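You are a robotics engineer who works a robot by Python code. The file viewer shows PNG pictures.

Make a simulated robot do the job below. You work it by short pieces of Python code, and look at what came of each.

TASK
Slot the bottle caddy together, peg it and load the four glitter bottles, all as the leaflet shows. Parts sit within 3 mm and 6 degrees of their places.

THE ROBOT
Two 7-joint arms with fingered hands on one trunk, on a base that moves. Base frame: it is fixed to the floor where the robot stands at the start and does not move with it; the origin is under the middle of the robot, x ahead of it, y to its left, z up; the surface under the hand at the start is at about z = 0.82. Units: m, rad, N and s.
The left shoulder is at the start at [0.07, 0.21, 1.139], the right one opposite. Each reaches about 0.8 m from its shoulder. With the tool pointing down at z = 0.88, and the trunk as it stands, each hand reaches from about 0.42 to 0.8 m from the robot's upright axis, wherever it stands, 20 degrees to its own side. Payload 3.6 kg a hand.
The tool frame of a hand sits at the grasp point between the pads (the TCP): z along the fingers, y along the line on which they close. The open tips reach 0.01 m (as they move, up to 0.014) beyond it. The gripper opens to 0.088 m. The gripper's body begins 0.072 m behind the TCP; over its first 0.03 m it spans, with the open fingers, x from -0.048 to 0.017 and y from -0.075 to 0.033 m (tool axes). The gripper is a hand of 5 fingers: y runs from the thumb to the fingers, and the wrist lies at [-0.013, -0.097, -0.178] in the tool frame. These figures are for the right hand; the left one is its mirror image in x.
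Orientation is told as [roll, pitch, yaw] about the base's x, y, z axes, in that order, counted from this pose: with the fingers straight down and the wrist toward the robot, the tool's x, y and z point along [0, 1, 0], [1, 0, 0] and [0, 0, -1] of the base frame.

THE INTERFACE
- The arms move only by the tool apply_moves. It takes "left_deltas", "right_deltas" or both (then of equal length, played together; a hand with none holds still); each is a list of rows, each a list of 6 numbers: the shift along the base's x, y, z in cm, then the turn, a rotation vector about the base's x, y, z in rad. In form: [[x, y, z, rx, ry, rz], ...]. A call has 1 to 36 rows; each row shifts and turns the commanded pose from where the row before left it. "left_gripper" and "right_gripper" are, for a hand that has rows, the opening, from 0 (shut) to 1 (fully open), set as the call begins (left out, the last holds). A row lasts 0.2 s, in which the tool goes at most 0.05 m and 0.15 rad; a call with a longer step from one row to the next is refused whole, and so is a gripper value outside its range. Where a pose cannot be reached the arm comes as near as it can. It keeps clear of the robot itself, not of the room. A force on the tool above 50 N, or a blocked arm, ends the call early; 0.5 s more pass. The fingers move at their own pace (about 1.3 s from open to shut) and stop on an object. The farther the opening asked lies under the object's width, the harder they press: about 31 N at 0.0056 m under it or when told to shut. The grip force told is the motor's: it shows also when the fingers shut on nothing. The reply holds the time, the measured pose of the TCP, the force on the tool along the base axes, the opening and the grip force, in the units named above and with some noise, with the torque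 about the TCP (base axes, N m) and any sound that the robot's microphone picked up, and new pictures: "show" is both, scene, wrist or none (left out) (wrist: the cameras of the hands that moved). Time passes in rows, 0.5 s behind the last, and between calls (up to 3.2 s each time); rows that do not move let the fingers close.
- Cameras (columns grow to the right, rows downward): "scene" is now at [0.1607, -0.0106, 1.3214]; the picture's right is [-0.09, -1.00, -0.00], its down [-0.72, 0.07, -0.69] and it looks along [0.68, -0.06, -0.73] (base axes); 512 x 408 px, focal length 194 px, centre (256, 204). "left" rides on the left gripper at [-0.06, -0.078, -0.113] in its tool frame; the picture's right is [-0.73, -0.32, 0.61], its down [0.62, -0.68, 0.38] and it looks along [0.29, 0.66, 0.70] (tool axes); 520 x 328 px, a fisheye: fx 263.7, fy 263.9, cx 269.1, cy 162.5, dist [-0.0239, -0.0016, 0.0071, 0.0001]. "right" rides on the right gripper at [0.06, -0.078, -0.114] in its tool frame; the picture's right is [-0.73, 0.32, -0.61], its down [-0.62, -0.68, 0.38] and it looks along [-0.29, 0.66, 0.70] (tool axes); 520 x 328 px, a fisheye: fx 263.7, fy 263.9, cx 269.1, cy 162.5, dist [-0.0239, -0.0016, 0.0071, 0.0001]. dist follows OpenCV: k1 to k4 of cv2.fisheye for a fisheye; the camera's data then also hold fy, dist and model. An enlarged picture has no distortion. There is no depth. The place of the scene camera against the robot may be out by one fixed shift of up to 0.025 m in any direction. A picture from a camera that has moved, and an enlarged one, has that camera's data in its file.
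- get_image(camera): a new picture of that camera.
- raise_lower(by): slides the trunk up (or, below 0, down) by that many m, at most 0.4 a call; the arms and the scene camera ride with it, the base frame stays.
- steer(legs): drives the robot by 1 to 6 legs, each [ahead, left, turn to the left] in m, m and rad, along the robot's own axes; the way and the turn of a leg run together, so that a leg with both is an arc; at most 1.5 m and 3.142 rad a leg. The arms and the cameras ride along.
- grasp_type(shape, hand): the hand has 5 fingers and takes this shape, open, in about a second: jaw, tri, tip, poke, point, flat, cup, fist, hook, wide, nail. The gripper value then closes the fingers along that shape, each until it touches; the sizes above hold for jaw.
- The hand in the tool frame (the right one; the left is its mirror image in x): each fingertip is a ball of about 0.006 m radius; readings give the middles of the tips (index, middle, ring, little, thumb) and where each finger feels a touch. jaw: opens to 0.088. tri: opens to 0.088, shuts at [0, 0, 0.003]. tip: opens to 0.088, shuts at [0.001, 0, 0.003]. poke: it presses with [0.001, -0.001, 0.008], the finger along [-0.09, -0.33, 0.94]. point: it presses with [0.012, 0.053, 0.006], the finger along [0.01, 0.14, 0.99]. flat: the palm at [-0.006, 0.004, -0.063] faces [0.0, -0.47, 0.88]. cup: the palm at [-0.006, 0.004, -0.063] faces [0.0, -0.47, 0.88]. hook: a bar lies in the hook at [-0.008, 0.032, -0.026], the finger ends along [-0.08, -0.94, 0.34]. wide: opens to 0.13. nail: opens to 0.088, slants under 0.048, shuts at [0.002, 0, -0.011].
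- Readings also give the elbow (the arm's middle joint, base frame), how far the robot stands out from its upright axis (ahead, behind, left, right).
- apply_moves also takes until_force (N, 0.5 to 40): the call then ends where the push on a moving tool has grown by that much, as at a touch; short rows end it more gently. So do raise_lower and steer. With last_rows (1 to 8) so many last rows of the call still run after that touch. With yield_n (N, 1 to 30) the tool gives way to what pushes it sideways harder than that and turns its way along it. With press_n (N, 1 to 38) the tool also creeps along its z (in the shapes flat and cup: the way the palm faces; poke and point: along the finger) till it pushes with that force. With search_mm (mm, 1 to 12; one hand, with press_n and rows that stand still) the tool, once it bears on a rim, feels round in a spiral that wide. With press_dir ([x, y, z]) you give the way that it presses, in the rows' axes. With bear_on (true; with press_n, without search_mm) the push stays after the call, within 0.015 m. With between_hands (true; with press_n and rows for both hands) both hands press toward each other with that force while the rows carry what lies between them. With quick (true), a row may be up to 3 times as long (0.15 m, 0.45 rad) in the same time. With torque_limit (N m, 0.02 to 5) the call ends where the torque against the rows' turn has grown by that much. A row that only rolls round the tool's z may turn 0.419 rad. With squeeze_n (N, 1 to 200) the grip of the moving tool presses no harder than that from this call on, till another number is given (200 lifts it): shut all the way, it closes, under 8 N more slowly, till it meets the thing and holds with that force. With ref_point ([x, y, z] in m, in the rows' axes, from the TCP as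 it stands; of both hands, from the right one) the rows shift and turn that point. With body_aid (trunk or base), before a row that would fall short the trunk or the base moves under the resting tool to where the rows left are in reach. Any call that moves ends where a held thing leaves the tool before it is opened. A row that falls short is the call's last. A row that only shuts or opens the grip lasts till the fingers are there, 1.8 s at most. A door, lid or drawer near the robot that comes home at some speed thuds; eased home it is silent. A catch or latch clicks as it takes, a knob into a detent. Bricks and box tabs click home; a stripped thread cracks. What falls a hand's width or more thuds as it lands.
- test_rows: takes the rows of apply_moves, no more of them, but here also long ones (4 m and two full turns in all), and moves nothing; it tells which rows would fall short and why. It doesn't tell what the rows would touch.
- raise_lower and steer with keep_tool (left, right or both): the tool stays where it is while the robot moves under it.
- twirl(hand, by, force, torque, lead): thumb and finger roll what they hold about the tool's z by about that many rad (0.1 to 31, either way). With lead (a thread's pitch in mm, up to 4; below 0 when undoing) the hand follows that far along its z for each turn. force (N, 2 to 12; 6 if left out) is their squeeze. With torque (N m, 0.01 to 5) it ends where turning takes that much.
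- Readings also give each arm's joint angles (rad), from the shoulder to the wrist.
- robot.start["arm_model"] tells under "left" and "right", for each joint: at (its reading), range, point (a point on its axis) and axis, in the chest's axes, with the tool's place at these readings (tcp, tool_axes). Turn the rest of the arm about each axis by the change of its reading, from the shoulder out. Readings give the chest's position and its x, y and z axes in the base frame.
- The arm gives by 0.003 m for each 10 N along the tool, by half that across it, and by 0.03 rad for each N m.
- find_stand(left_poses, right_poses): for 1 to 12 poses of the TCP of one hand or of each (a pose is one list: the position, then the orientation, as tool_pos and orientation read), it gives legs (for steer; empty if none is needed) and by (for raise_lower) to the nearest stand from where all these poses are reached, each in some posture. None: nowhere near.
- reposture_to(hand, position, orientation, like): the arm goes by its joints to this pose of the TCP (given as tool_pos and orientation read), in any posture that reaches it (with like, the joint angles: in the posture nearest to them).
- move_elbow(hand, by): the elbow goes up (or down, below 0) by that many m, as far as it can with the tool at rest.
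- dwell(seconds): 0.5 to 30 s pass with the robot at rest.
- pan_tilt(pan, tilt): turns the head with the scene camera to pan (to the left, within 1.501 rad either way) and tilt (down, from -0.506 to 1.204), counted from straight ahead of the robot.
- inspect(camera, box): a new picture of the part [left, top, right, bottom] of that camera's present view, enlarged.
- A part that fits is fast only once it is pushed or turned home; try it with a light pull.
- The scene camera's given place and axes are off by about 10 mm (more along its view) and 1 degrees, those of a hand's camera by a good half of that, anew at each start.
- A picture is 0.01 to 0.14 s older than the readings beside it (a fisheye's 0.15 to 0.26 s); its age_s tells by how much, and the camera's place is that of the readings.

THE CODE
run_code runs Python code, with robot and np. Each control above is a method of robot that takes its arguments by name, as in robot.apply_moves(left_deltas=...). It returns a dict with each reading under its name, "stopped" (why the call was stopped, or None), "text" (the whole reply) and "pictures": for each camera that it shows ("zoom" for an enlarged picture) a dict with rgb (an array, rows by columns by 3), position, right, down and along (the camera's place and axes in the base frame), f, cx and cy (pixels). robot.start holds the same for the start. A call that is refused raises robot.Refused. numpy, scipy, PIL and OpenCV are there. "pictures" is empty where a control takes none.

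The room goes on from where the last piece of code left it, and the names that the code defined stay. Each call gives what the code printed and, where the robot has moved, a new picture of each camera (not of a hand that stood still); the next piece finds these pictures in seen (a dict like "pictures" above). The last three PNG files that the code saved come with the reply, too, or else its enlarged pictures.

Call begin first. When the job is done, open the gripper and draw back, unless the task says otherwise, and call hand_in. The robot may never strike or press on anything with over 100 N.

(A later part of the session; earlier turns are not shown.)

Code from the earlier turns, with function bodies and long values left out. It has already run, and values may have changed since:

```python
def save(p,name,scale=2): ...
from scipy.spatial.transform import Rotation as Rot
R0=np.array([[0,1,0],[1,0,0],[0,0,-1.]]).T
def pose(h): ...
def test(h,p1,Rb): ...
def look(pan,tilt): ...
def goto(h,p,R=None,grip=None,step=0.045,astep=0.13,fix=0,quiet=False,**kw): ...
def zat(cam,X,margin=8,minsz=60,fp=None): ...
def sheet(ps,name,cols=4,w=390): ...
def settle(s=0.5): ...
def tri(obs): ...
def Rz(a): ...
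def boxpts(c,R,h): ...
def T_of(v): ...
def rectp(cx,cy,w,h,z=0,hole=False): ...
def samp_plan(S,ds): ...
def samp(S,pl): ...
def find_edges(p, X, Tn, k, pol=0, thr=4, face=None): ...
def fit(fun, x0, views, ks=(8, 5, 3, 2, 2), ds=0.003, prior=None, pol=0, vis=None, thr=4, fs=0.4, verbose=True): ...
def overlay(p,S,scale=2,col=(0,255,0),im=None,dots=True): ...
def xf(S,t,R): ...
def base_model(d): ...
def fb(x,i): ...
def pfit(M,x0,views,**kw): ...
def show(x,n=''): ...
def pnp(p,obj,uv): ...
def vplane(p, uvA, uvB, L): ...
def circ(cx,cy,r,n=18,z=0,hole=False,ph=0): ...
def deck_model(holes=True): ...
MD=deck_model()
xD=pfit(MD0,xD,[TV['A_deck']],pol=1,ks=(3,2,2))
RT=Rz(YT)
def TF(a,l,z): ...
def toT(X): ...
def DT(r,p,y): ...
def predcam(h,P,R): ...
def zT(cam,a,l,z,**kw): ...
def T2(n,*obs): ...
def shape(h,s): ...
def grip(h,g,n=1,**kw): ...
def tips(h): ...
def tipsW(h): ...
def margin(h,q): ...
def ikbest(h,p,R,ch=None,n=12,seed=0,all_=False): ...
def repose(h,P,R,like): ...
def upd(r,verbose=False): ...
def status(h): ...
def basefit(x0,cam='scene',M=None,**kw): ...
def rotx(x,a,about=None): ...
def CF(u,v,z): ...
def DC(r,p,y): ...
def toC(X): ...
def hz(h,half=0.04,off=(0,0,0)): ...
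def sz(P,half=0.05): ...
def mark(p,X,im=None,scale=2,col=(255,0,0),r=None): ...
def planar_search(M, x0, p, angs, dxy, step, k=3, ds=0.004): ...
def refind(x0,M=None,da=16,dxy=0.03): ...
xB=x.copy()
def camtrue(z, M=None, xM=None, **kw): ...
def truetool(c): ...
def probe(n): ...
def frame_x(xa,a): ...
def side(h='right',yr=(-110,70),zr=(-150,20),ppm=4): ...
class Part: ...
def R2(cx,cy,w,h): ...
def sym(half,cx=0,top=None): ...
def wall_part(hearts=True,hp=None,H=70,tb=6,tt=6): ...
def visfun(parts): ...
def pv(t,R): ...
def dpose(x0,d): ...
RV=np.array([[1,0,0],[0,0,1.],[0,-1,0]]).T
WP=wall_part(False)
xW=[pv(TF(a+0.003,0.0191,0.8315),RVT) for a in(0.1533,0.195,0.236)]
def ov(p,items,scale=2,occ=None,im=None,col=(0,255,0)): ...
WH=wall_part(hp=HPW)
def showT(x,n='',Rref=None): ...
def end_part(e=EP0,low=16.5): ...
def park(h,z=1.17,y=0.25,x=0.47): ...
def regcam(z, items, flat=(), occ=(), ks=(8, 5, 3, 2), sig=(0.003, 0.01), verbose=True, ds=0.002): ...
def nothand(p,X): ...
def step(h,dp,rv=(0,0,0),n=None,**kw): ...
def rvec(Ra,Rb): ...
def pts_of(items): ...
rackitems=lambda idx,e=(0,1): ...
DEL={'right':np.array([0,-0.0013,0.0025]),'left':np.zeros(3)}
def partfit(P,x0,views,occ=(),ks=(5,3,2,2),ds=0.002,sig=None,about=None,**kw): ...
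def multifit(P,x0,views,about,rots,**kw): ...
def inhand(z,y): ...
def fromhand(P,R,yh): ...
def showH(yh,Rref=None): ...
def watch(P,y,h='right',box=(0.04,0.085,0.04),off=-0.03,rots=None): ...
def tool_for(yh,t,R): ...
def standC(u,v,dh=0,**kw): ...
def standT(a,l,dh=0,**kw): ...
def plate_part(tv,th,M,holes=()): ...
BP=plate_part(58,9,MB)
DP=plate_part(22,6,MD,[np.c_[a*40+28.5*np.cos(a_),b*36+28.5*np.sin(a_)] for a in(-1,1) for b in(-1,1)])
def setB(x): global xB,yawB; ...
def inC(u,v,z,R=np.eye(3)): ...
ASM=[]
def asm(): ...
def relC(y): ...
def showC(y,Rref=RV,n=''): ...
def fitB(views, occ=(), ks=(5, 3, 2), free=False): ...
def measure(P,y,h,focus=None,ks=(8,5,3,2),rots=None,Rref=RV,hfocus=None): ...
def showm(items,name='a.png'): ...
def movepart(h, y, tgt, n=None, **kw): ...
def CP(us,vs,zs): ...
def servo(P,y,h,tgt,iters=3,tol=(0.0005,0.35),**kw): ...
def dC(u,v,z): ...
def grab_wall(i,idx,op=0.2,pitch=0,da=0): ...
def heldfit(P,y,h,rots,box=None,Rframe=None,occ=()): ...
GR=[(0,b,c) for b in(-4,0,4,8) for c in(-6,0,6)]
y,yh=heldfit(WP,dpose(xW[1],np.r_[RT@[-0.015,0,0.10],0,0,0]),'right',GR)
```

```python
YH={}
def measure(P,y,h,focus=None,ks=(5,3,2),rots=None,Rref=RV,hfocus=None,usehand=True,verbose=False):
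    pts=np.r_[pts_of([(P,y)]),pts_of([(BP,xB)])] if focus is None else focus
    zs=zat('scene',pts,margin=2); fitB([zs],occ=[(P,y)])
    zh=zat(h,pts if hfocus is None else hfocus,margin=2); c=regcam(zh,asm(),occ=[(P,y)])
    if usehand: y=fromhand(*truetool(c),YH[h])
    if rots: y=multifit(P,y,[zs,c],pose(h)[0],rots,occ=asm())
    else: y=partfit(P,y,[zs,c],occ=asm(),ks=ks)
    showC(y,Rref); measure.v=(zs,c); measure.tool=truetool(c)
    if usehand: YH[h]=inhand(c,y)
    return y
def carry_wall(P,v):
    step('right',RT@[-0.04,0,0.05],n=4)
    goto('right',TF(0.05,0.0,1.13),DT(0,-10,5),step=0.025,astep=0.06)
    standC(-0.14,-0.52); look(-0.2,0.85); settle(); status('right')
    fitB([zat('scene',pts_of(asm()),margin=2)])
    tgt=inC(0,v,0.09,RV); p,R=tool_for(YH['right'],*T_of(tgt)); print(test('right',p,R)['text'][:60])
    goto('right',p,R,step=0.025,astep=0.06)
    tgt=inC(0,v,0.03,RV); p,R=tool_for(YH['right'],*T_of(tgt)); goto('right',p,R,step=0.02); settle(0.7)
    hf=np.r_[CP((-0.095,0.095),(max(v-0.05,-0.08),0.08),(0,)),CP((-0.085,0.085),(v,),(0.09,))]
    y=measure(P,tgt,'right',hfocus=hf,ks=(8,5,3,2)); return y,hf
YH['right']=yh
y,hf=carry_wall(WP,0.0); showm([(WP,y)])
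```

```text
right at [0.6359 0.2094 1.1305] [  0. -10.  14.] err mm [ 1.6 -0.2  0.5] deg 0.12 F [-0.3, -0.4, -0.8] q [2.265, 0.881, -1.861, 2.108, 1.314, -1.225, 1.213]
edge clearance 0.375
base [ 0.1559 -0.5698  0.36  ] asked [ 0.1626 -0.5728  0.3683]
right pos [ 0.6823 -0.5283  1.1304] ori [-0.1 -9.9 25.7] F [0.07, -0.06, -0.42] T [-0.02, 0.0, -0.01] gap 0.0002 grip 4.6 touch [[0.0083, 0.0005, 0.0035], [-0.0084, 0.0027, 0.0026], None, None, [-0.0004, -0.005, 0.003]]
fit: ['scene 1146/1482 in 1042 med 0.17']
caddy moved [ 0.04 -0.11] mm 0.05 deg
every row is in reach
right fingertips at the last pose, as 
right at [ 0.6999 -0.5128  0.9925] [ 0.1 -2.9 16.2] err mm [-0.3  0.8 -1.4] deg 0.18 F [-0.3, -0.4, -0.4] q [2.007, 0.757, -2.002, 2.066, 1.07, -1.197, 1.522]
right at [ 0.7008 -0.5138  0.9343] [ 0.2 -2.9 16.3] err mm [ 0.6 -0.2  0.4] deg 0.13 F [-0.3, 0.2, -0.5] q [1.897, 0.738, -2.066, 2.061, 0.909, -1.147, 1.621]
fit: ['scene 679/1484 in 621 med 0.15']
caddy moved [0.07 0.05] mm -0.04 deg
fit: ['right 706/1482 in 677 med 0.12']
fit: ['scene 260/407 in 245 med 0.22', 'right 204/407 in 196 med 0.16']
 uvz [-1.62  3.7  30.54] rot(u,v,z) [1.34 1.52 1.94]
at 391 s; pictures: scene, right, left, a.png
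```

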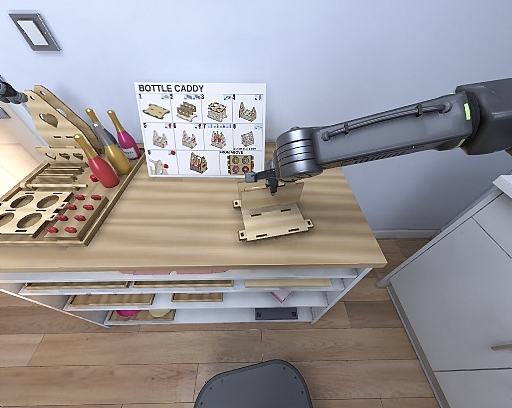

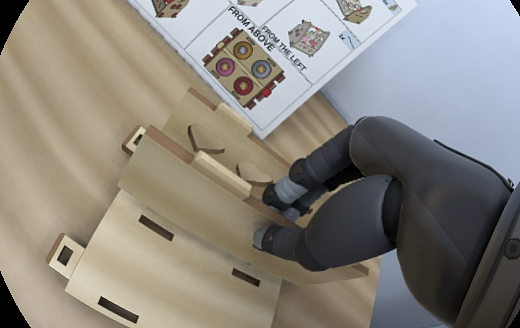

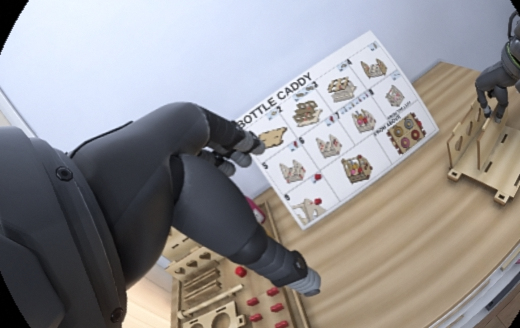

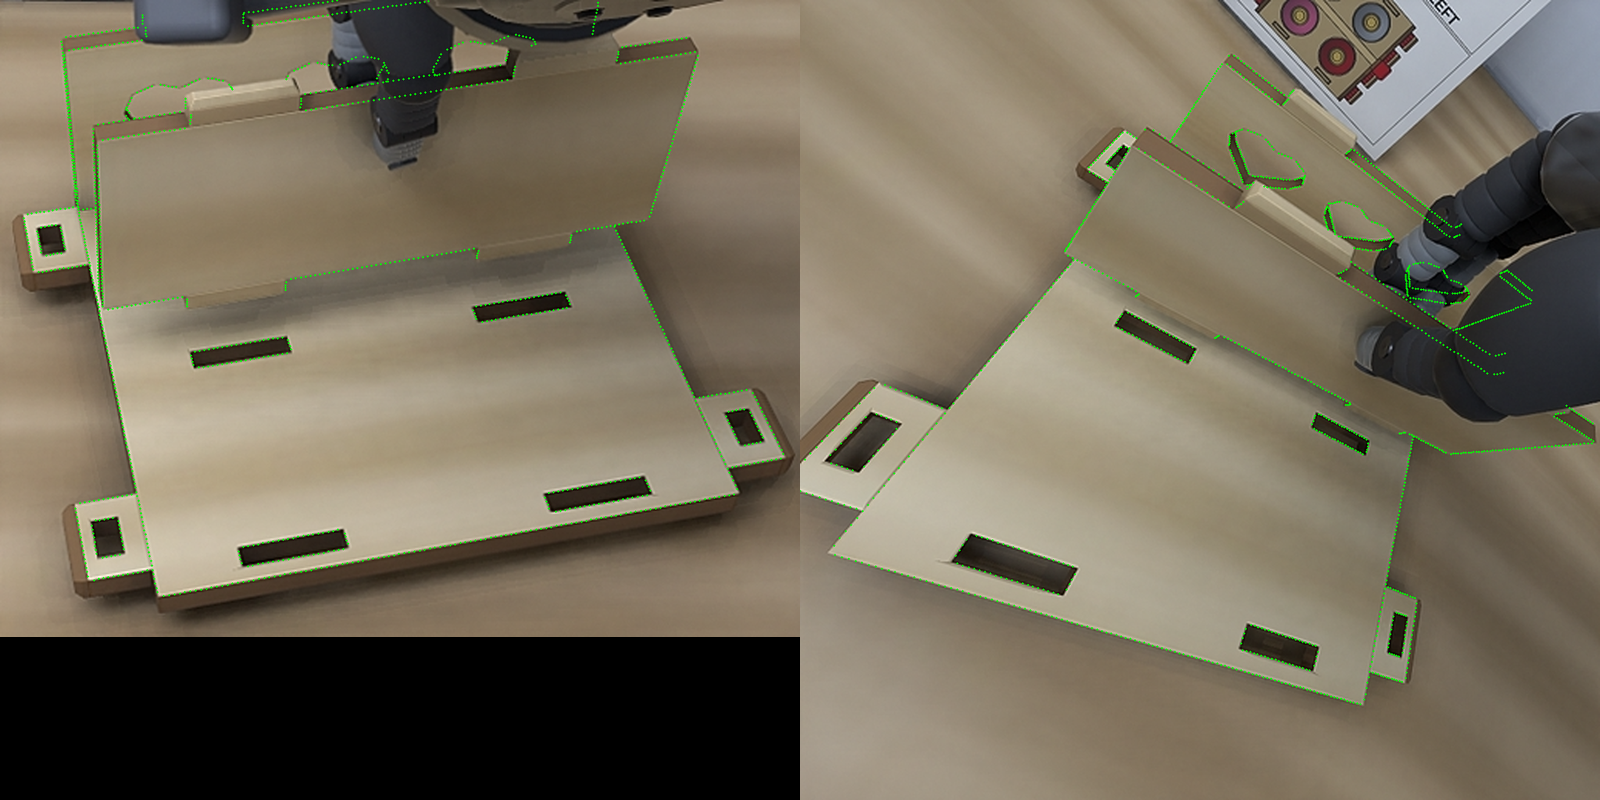

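```python
def seat_wall(P,y,v,hf):
    y=servo(P,y,'right',lambda:inC(0,v,0.012,RV),hfocus=hf)
    t,_=T_of(relC(y))
    step('right',dC(-t[0],v-t[1],-t[2]-0.001),n=13,until_force=3); settle(0.7); status('right')
    y=measure(P,inC(0,v,0.001,RV),'right',hfocus=hf); showm([(P,y)])
    t,_=T_of(relC(y))
    if t[2]<0.0012:
        grip('right',0.3); settle(0.5); step('right',[0,0,0.05],n=4); settle(0.6)
        y=measure(P,inC(0,v,0.0003,RV),'right',hfocus=hf,ks=(4,3,2),usehand=False); showm([(P,y)]); print('released')
    return y
y=seat_wall(WP,y,0.0,hf)
```

```text
fit: ['scene 705/1485 in 625 med 0.17']
caddy moved [-0.05 -0.01] mm 0.02 deg
fit: ['right 725/1482 in 697 med 0.14']
fit: ['scene 268/411 in 234 med 0.20', 'right 192/411 in 182 med 0.13']
 uvz [ 0.11 -0.11 12.16] rot(u,v,z) [-0.16  0.17  0.35]
fit: ['scene 690/1482 in 625 med 0.17']
caddy moved [-0.27  0.01] mm -0.01 deg
fit: ['right 737/1486 in 702 med 0.15']
fit: ['scene 267/410 in 231 med 0.24', 'right 202/410 in 190 med 0.22']
 uvz [ 0.38  0.21 12.75] rot(u,v,z) [ 0.26  0.07 -0.1 ]
  >> stopped in row 13 (right hand): the force on the tool changed by as much as was asked
right pos [ 0.6972 -0.5165  0.9037] ori [-1.5 -2.  14.3] F [0.01, 0.14, -0.01] T [-0.01, -0.01, -0.01] gap 0.0002 grip 5.1 touch [[0.0076, -0.0005, 0.0042], [-0.0066, 0.0022, 0.0037], None, None, [0.0007, -0.0061, 0.0026]]
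fit: ['scene 558/1482 in 479 med 0.16']
caddy moved [ 0.33 -0.03] mm -0.0 deg
fit: ['right 751/1481 in 693 med 0.16']
fit: ['scene 233/406 in 189 med 0.25', 'right 167/406 in 161 med 0.17']
 uvz [ 0.39 -0.18 -0.05] rot(u,v,z) [0.9  0.06 0.01]
fit: ['scene 813/1478 in 719 med 0.19']
caddy moved [-0.08  0.03] mm 0.03 deg
fit: ['right 895/1482 in 846 med 0.16']
fit: ['scene 271/405 in 221 med 0.30', 'right 170/405 in 169 med 0.17']
 uvz [ 0.23 -0.29  0.25] rot(u,v,z) [-0.04  0.17  0.06]
released
at 402 s; pictures: scene, right, a.png
```

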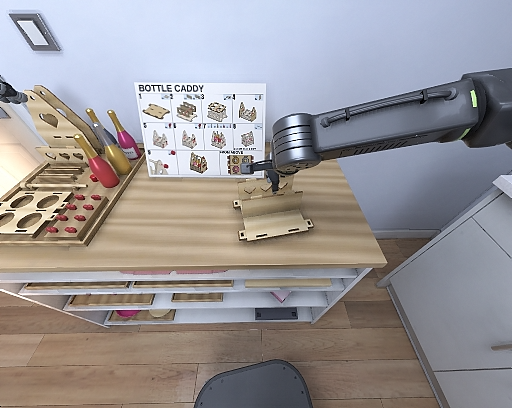

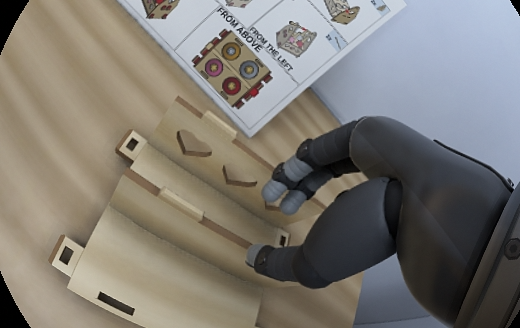

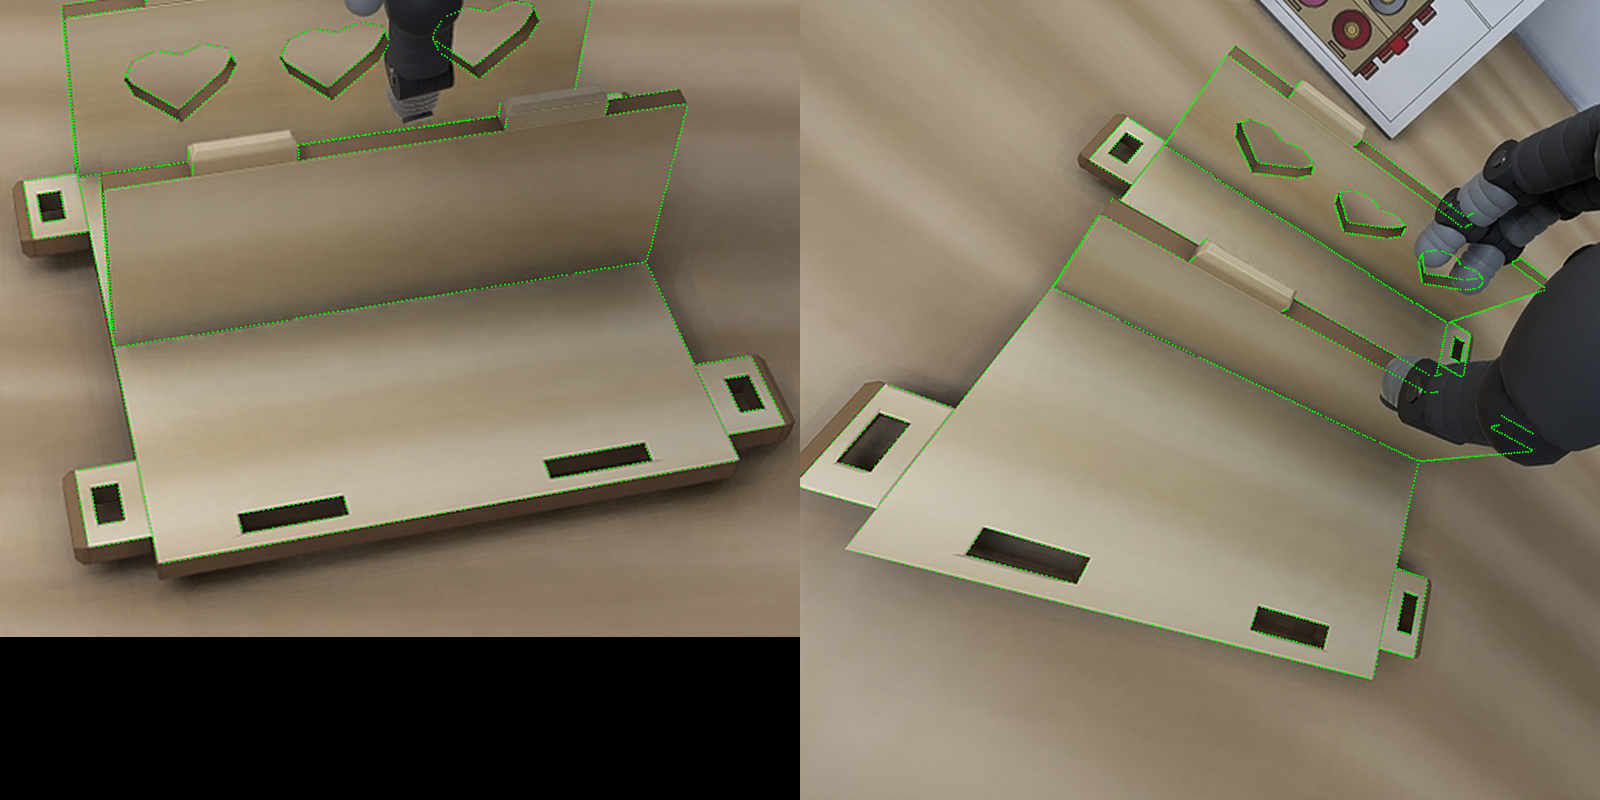

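```python
ASM.append((WP,pv([0,0,0.0003],RV)))
park('right'); look(0,0.8); standT(-0.45,0.15)
grab_wall(2,[2],op=0.17,pitch=-7,da=-0.002)
```

```text
right at [ 0.6845 -0.6367  1.1677] [  9.7 -19.6  35.8] err mm [ 0.8  1.4 -2.3] deg 0.47 F [-0.2, 0.0, 0.3] q [2.29, 1.408, -1.768, 2.166, 1.571, -0.995, 0.634]
base [0.117  0.2823 0.153 ] asked [0.1168 0.2782 0.1597]
right at [0.7576 0.2514 1.0494] [-0.2 -7.   9.2] err mm [-1.3 -0.6 -0.6] deg 0.23 F [1.1, 0.2, 0.2] q [1.998, 0.613, -1.927, 1.644, 1.206, -1.059, 1.176]
right at [0.8069 0.2583 0.9362] [ 0.4 -7.1  9. ] err mm [ 1.3 -1.2  0.7] deg 0.42 F [-0.6, 0.4, 0.0] q [1.749, 0.506, -1.991, 1.41, 1.03, -0.85, 1.234]
fit: ['right 658/3130 in 550 med 0.16']
[0.2289 0.0211 0.9362] [ 0.2598 -0.1708 -0.0887]
fit: ['right 605/3131 in 514 med 0.15']
[0.2393 0.0229 0.8952] [ 0.2279 -0.1838 -0.12  ]
right pos [0.8166 0.2612 0.8949] ori [ 0.3 -7.1  8.9] F [-0.22, -0.41, -0.16] T [0.03, 0.01, 0.0] gap 0.0135 grip 0.1 touch None
at 419 s; pictures: scene, right, left, a.png
```

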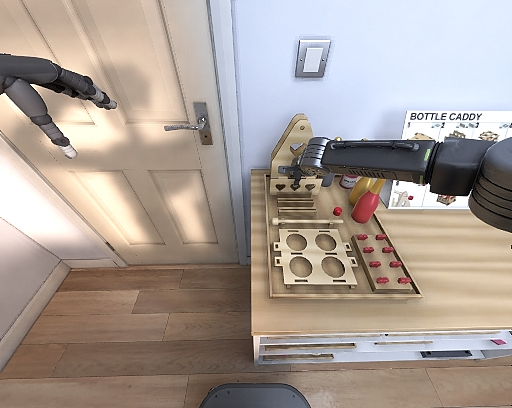

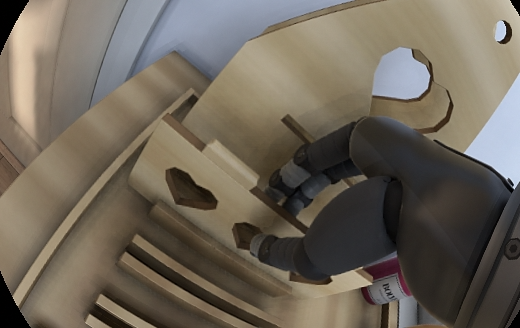

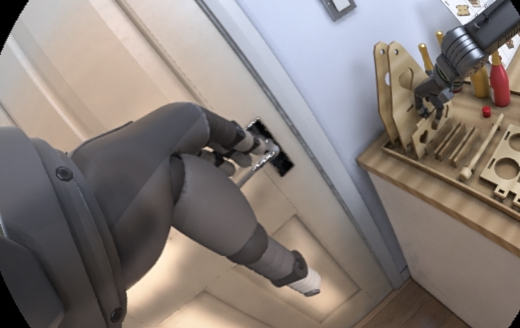

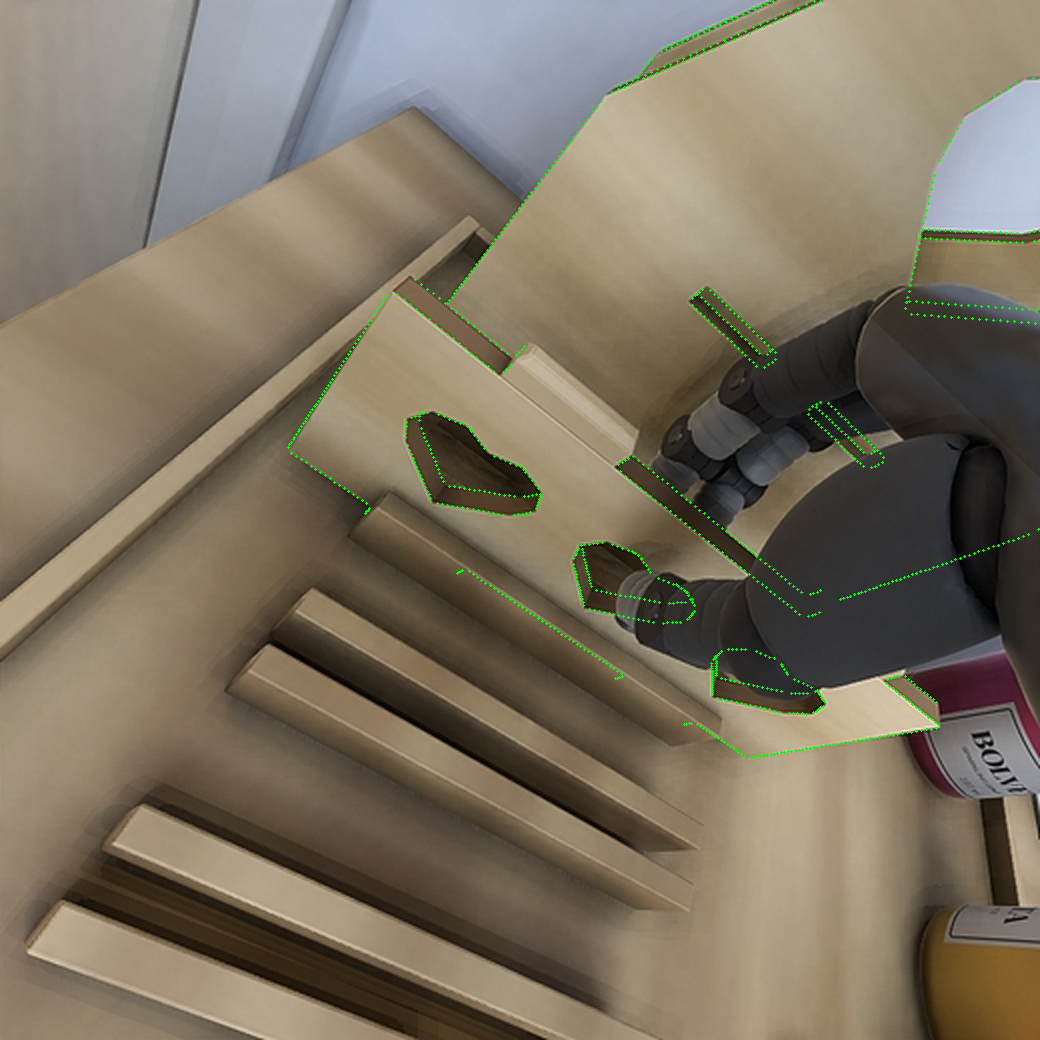

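```python
step('right',RT@[0.001,0,0])
grip('right',0.0,squeeze_n=5); settle(1.0); status('right'); print(np.round(tips('right')[[0,1,4]]*1e3,1).tolist())
step('right',[0,0,0.03],n=10,until_force=5); status('right')
step('right',RT@[-0.04,0,0.07],n=5); settle(0.8); status('right')
y,YH['right']=heldfit(WH,dpose(xW[2],np.r_[RT@[-0.04,0,0.10],0,0,0]),'right',[(0,b,c) for b in(-6,-2,2,6) for c in(-6,0,6)])
```

```text
right pos [0.8183 0.261  0.8941] ori [ 0.5 -7.2  9.1] F [-0.35, -0.14, 0.76] T [-0.01, 0.03, -0.05] gap 0.0 grip 5.1 touch [[0.0082, 0.0002, 0.0046], [-0.0082, 0.0014, 0.0025], None, None, [0.0007, -0.0048, 0.0035]]
[[8.4, 4.7, 4.2], [-7.9, 5.3, 1.6], [-0.2, -10.0, 3.4]]
right pos [0.8175 0.2607 0.9229] ori [ 0.5 -7.2  9.1] F [0.0, 0.1, -1.0] T [0.0, -0.01, -0.02] gap 0.0 grip 4.4 touch [[0.0074, 0.0001, 0.0037], [-0.0077, 0.0013, 0.0017], None, None, [-0.0005, -0.0049, 0.0024]]
right pos [0.7787 0.255  0.9942] ori [ 0.4 -7.2  9. ] F [-0.23, -0.02, -0.81] T [0.01, 0.0, -0.03] gap 0.0 grip 5.3 touch [[0.0071, -0.0004, 0.0036], [-0.008, 0.0021, 0.002], None, None, [0.0002, -0.005, 0.0029]]
fit: ['right 169/732 in 102 med 0.48', 'scene 278/732 in 141 med 0.69']
fit: ['right 173/732 in 107 med 0.46']
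in hand [-4.3 -4.  68.8] [ 5.48 -1.88 -5.51]
at 426 s; pictures: scene, right, a.png
```

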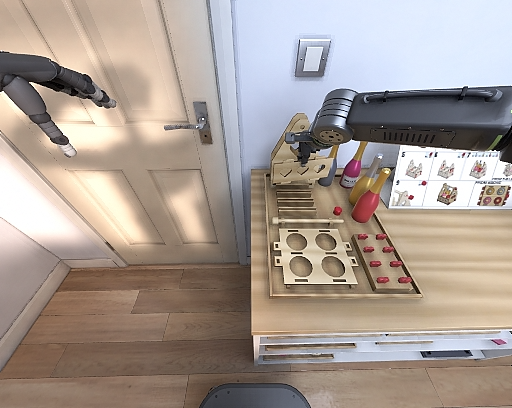

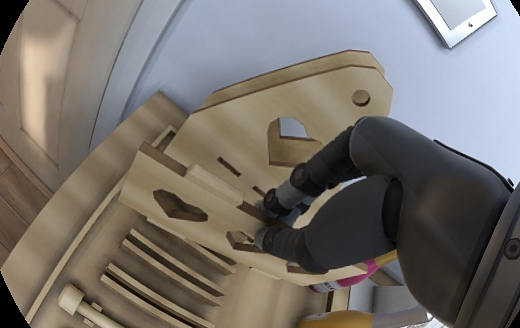

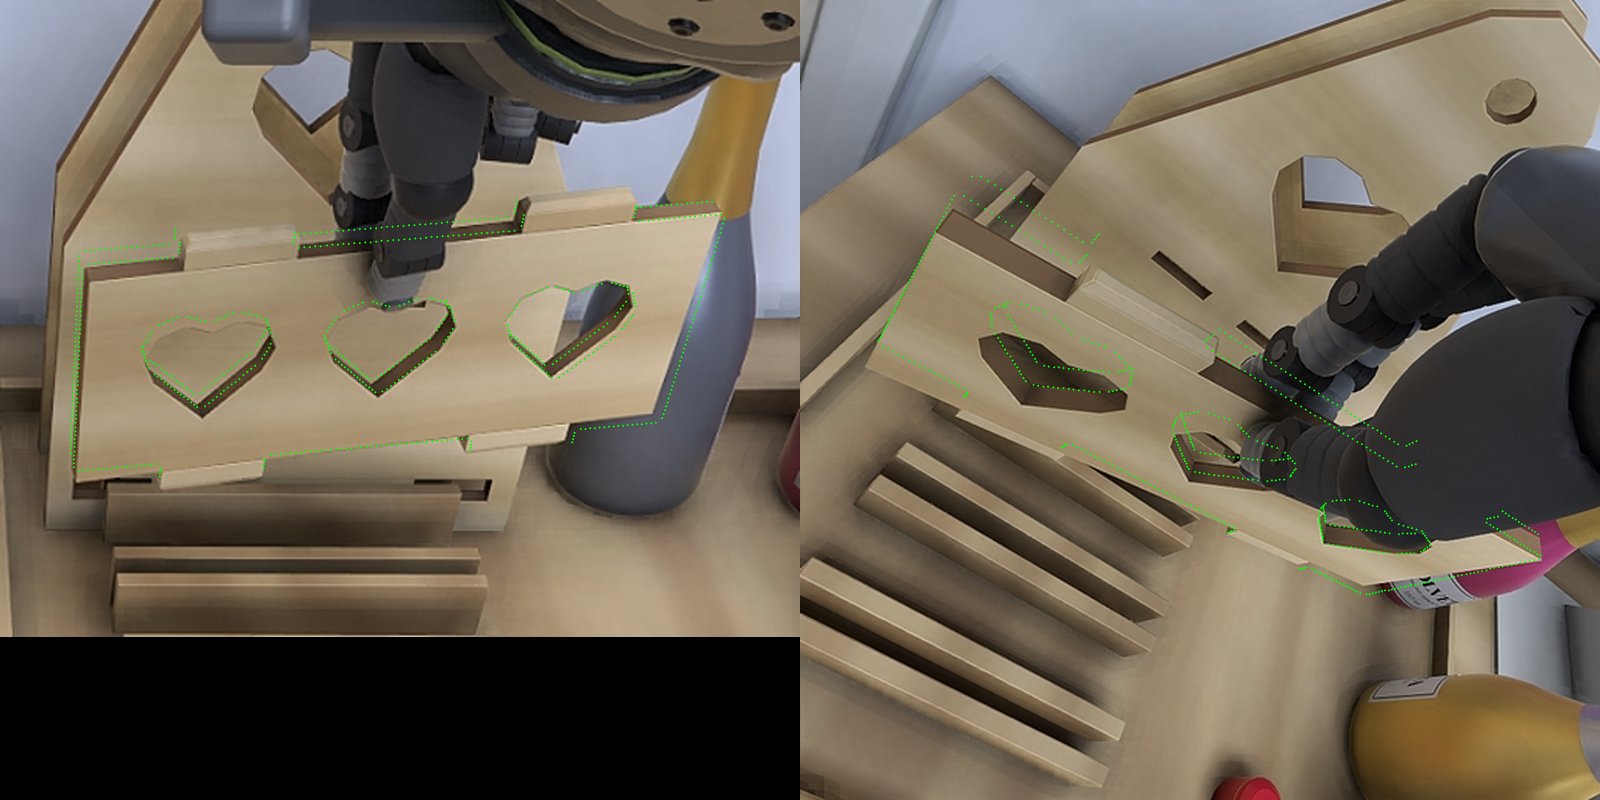

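```python
zs,zh=heldfit.v
k=512/800
y=pnp(zs,[(-.085,.07,.003),(.085,.07,.003),(.085,0,.003),(-.085,0,.003),(-0.05,.0186,.003),(0.05,.0186,.003)],np.array([(90,282),(723,213),(655,415),(76,481),(203,418),(552,378)])*k)
y=partfit(WH,y,[zs]); showT(y); y=partfit(WH,y,[zh],ks=(8,5,3,2)); showT(y); YH['right']=inhand(zh,y); showH(YH['right'])
settle(2); y,yh=heldfit(WH,y,'right',[(0,0,0)]); YH['right']=yh
```

```text
fit: ['scene 464/728 in 424 med 0.22']
 [203.5  16.7 925.2] rot(a,l,z) deg [-1.42 -3.88  8.61]
fit: ['right 366/732 in 338 med 0.14']
 [201.5  15.4 925.2] rot(a,l,z) deg [-1.36 -4.27  8.61]
in hand [-5.3 -5.5 69.3] [ 2.93 -1.2  -8.85]
fit: ['right 350/736 in 217 med 0.46', 'scene 455/736 in 310 med 0.50']
fit: ['right 415/732 in 371 med 0.17']
in hand [-5.1 -5.8 69.4] [ 2.82 -1.27 -4.6 ]
at 428 s; pictures: scene, a.png
```

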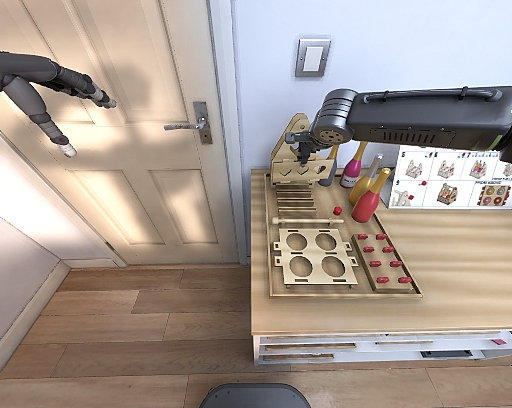

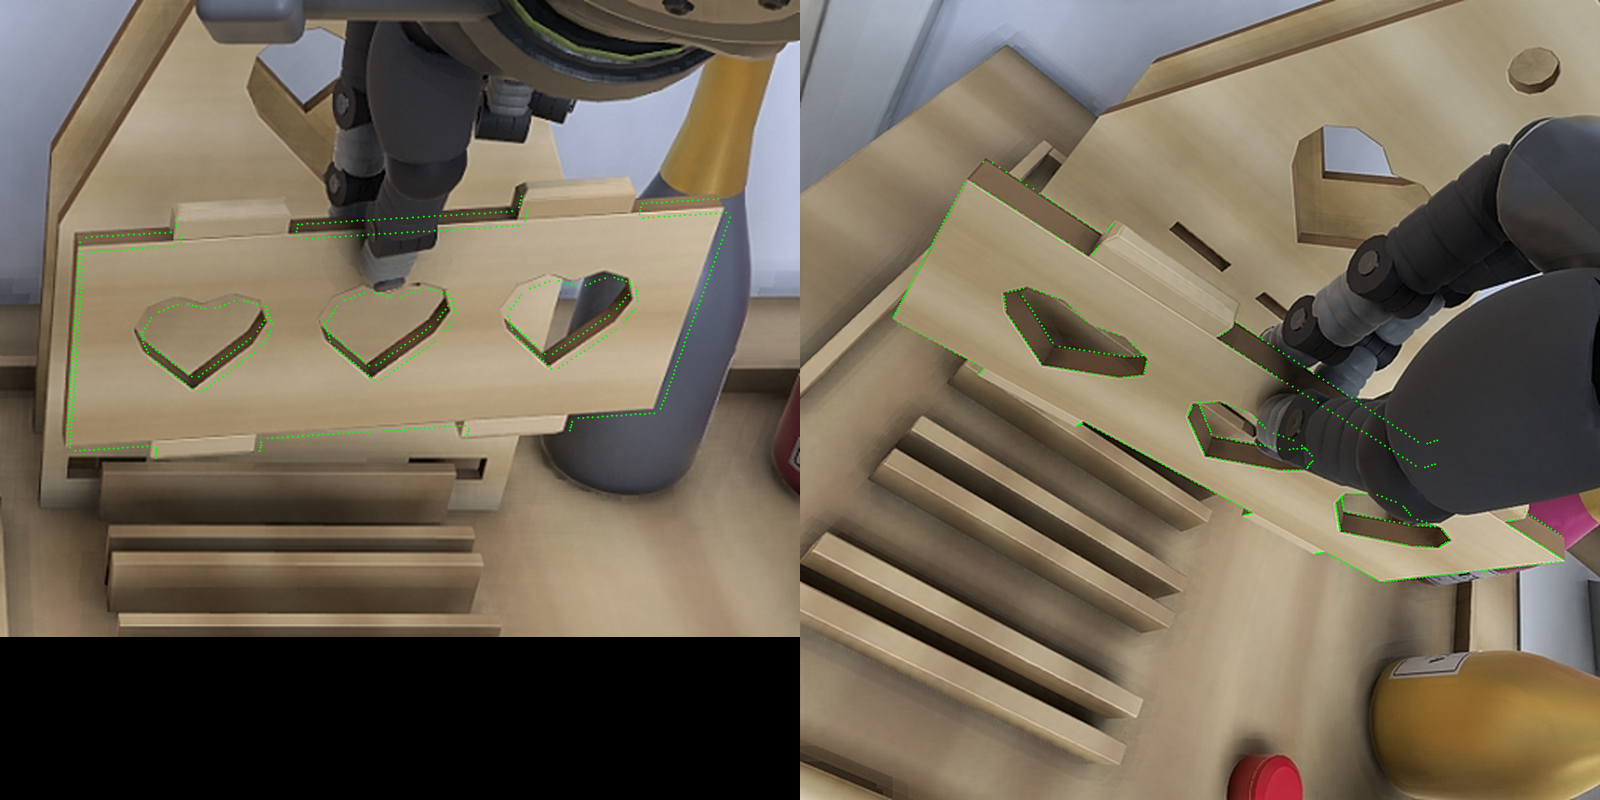

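```python
settle(2); y,yh=heldfit(WH,y,'right',[(0,0,0)]); YH['right']=yh
assert yh[2]<0.0702
y,hf=carry_wall(WH,-0.072); showm([(WH,y)]); showH(YH['right'])
```

```text
fit: ['right 350/732 in 206 med 0.47', 'scene 460/732 in 300 med 0.47']
fit: ['right 415/730 in 371 med 0.16']
in hand [-5.3 -5.9 69.4] [ 2.89 -1.34 -4.04]
right at [0.634  0.2093 1.1295] [ 0.1 -9.9 14.5] err mm [-0.3 -0.3 -0.5] deg 0.41 F [0.9, -0.1, -1.1] q [2.243, 0.915, -1.824, 2.14, 1.312, -1.244, 1.203]
edge clearance 0.375
base [ 0.1637 -0.563   0.381 ] asked [ 0.1627 -0.5733  0.3691]
right pos [ 0.6851 -0.5176  1.1301] ori [ 0.  -9.7 27.3] F [0.32, 0.16, -0.31] T [0.01, 0.04, 0.0] gap 0.0 grip 4.9 touch [[0.0078, 0.0006, 0.0045], [-0.0075, 0.0018, 0.0028], None, None, [0.0006, -0.0048, 0.0037]]
fit: ['scene 1259/1889 in 1105 med 0.24']
caddy moved [-0.11 -0.01] mm 0.0 deg
every row is in reach
right fingertips at the last pose, as 
right at [ 0.6333 -0.5379  1.0011] [ 1.4 -3.1 17.1] err mm [1.1 0.2 0.7] deg 0.27 F [-0.5, -0.1, 0.1] q [2.187, 0.881, -2.105, 2.407, 1.068, -1.26, 1.709]
right at [ 0.6321 -0.5403  0.941 ] [ 1.5 -2.5 17. ] err mm [-0.1 -2.2  0.6] deg 0.4 F [0.6, 0.2, 0.0] q [2.026, 0.853, -2.18, 2.41, 0.848, -1.241, 1.824]
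fit: ['scene 822/1886 in 728 med 0.19']
caddy moved [ 0.07 -0.03] mm -0.01 deg
fit: ['right 744/1891 in 669 med 0.17']
fit: ['scene 423/733 in 396 med 0.21', 'right 348/733 in 335 med 0.18']
 uvz [ -0.81 -68.38  30.82] rot(u,v,z) [2.39 1.06 3.31]
in hand [-4.  -2.6 70. ] [-0.01  0.07 -7.5 ]
at 444 s; pictures: scene, right, left, a.png
```

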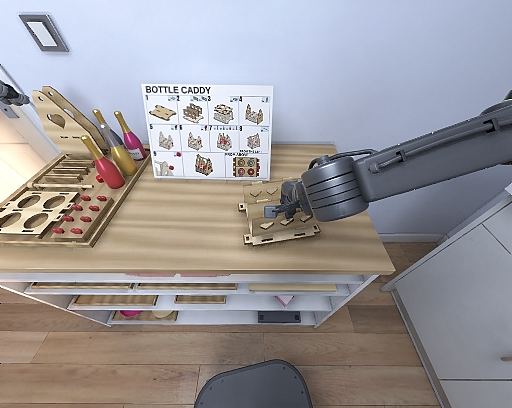

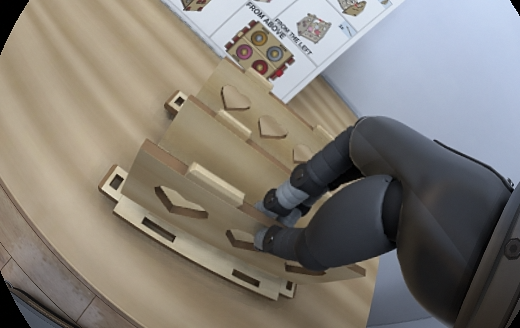

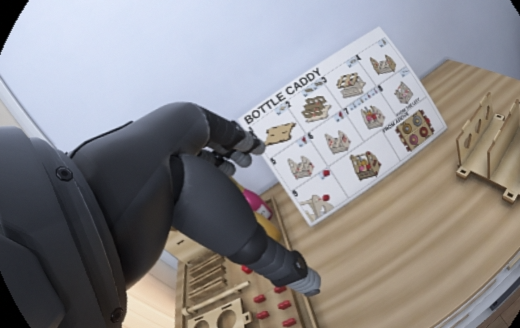

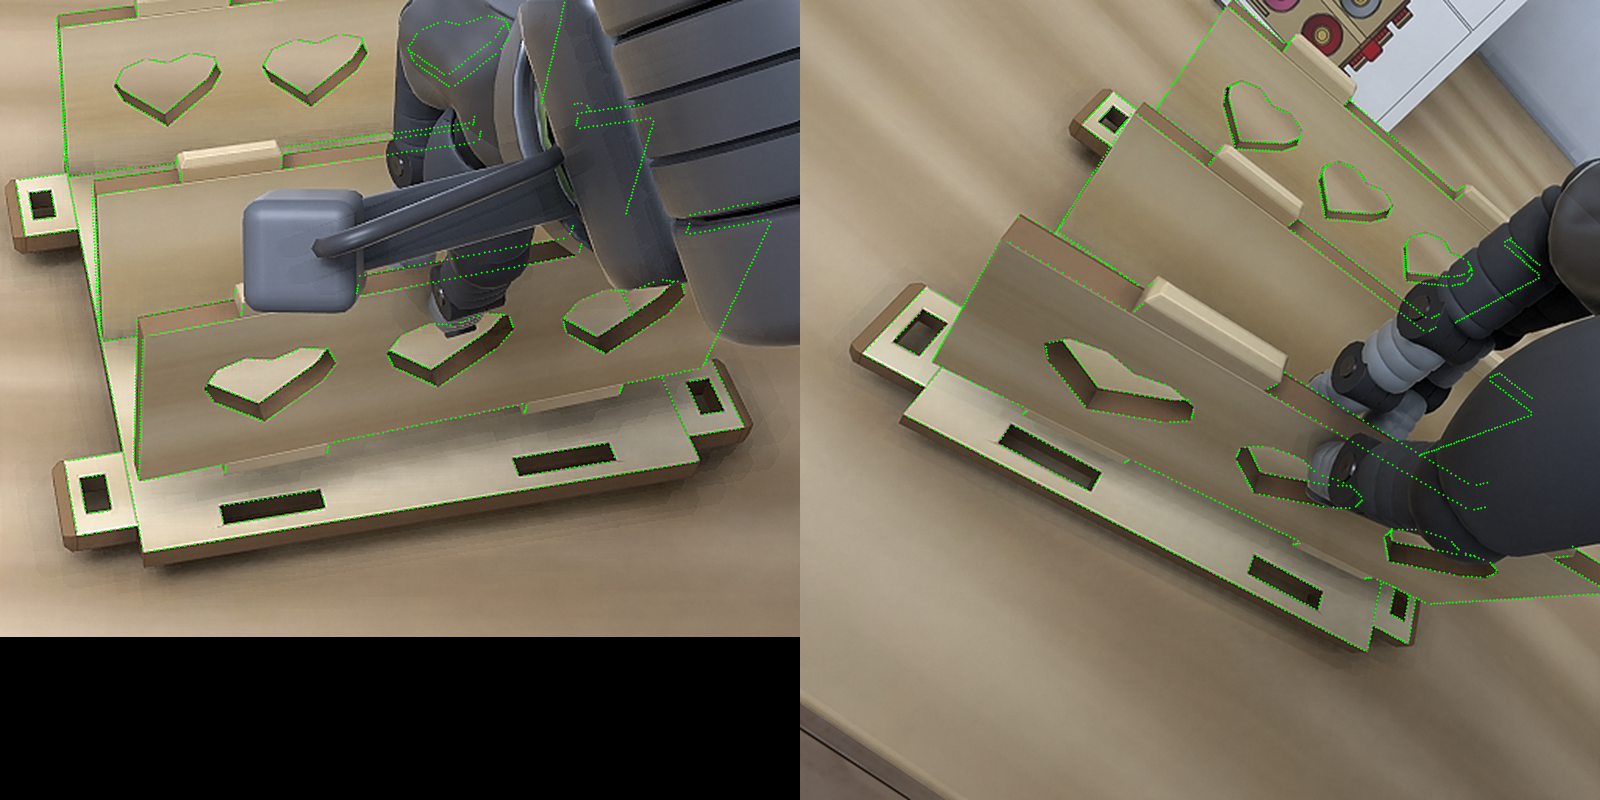

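```python
y=seat_wall(WH,y,-0.072,hf)
```

```text
fit: ['scene 801/1891 in 695 med 0.21']
caddy moved [-0.02  0.01] mm -0.0 deg
fit: ['right 783/1886 in 699 med 0.20']
fit: ['scene 391/729 in 373 med 0.18', 'right 345/729 in 325 med 0.16']
 uvz [  0.14 -71.52  11.17] rot(u,v,z) [ 0.24 -0.1   0.03]
fit: ['scene 799/1889 in 685 med 0.20']
caddy moved [ 0.09 -0.02] mm -0.0 deg
fit: ['right 775/1889 in 692 med 0.20']
fit: ['scene 418/733 in 380 med 0.20', 'right 352/733 in 328 med 0.18']
 uvz [ -0.36 -71.92  12.67] rot(u,v,z) [ 0.3  -0.26 -1.72]
fit: ['scene 814/1895 in 703 med 0.21']
caddy moved [-0.01  0.02] mm 0.01 deg
fit: ['right 772/1892 in 690 med 0.19']
fit: ['scene 422/733 in 398 med 0.17', 'right 360/733 in 328 med 0.20']
 uvz [  0.22 -71.14  12.04] rot(u,v,z) [ 0.17 -0.2  -0.25]
  >> stopped in row 13 (right hand): the force on the tool changed by as much as was asked
right pos [ 0.629  -0.5394  0.9093] ori [ 0.2 -0.1 15.2] F [-0.29, 0.13, 0.12] T [0.02, 0.03, 0.01] gap 0.0 grip 5.3 touch [[0.0077, 0.0001, 0.0033], [-0.0082, 0.002, 0.0024], None, None, [-0.0002, -0.0045, 0.0039]]
fit: ['scene 800/1894 in 676 med 0.24']
caddy moved [-0.09 -0.04] mm 0.0 deg
fit: ['right 737/1895 in 620 med 0.18']
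fit: ['scene 372/733 in 355 med 0.18', 'right 364/733 in 344 med 0.16']
 uvz [  0.33 -71.9   -0.05] rot(u,v,z) [ 0.22  0.03 -0.25]
fit: ['scene 756/1890 in 642 med 0.29']
caddy moved [ 0.03 -0.02] mm -0.03 deg
fit: ['right 832/1892 in 724 med 0.24']
fit: ['scene 517/732 in 485 med 0.18', 'right 365/732 in 344 med 0.18']
 uvz [ -0.06 -71.97   0.21] rot(u,v,z) [-0.06  0.1  -0.16]
released
at 457 s; pictures: scene, right, a.png
```

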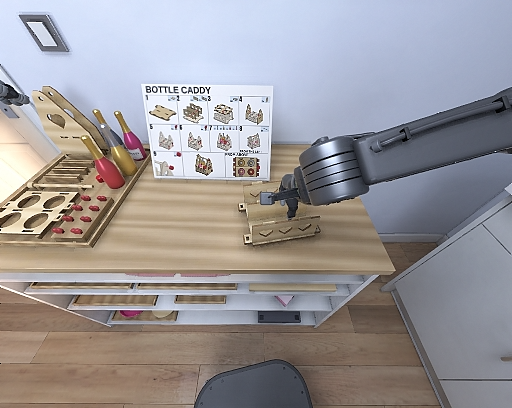

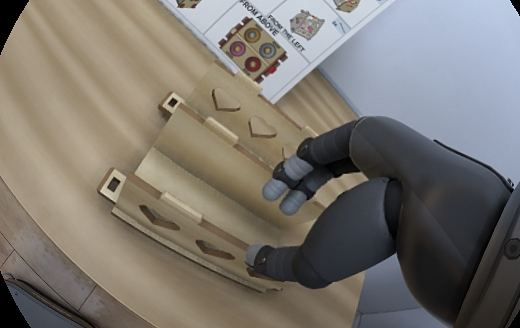

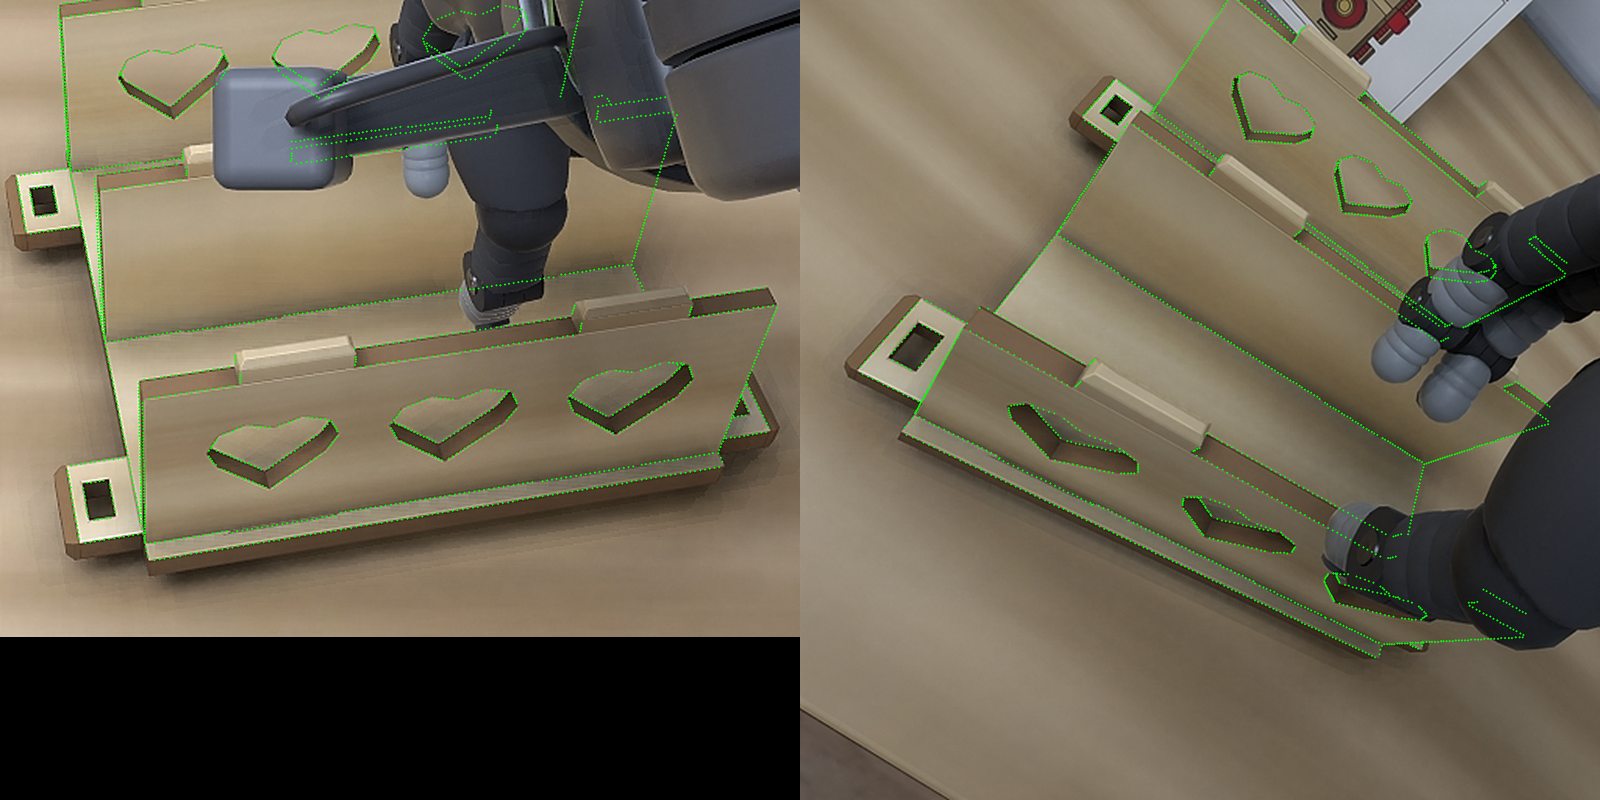

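```python
ASM.append((WH,pv([0,-0.072,0.0003],RV)))
park('right'); look(0,0.9); standT(-0.56,0.12)
settle(); z=zat('scene',pts_of([(DP,xD)]),margin=3); xD=pfit(MD,xD,[z],pol=1,ks=(3,2,2)); show(xD)
tD,RD=T_of(xD); yawD=Rot.from_matrix(RD).as_euler('xyz')[2]
Rg=Rz(yawD+np.pi/2+np.arctan2(40,36))@R0
G=tD+[0,0,-0.0037]-Rg@(np.array([0,-0.0006,0.0028])+DEL['right'])
goto('right',G+[0,0,0.12],Rg,grip=0.78)
goto('right',G+[0,0,0.03],Rg); settle(0.6)
zh=zat('right',boxpts(tD,RD,[0.085,0.08,0.005]),margin=0); c=regcam(zh,[(DP,xD)]); P,R=truetool(c); print(np.round((P-G)*1e3,1),np.degrees(rvec(Rg,R))); print(tips('right')[[0,1,4]])
save(ov(c,[(DP,xD)]),'a.png',1)
```

```text
right at [ 0.6939 -0.6196  1.1695] [ 10.5 -19.6  37. ] err mm [ 1.   0.7 -0.5] deg 0.7 F [0.3, -0.4, 0.5] q [2.372, 1.415, -1.854, 2.169, 1.593, -0.977, 0.625]
base [0.0158 0.2293 0.169 ] asked [0.013  0.2311 0.1597]
fit: ['scene 682/696 in 634 med 0.18']
 t [0.5848 0.2016 0.8419] rpy [  0.07   0.04 -81.06]
right at [0.5854 0.2024 0.9631] [-0.2 -0.1 57. ] err mm [-0.4 -0.7 -0.4] deg 0.24 F [-0.6, 0.0, 0.7] q [1.883, 0.773, -2.0, 1.737, 1.695, -0.686, 0.098]
right at [0.5854 0.2042 0.8741] [-0.1  0.1 57. ] err mm [-0.4  1.1  0.6] deg 0.14 F [-1.1, 0.8, 0.6] q [1.707, 0.728, -2.061, 1.681, 1.527, -0.52, 0.157]
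fit: ['right 732/1134 in 647 med 0.16']
[ 0.8  3.6 31. ] [-0.266  -0.1812 -0.0769]
[[ 0.0076  0.04    0.0033]
 [-0.0073  0.0399  0.0045]
 [ 0.0002 -0.0413  0.0031]]
at 469 s; pictures: scene, right, left, a.png
```

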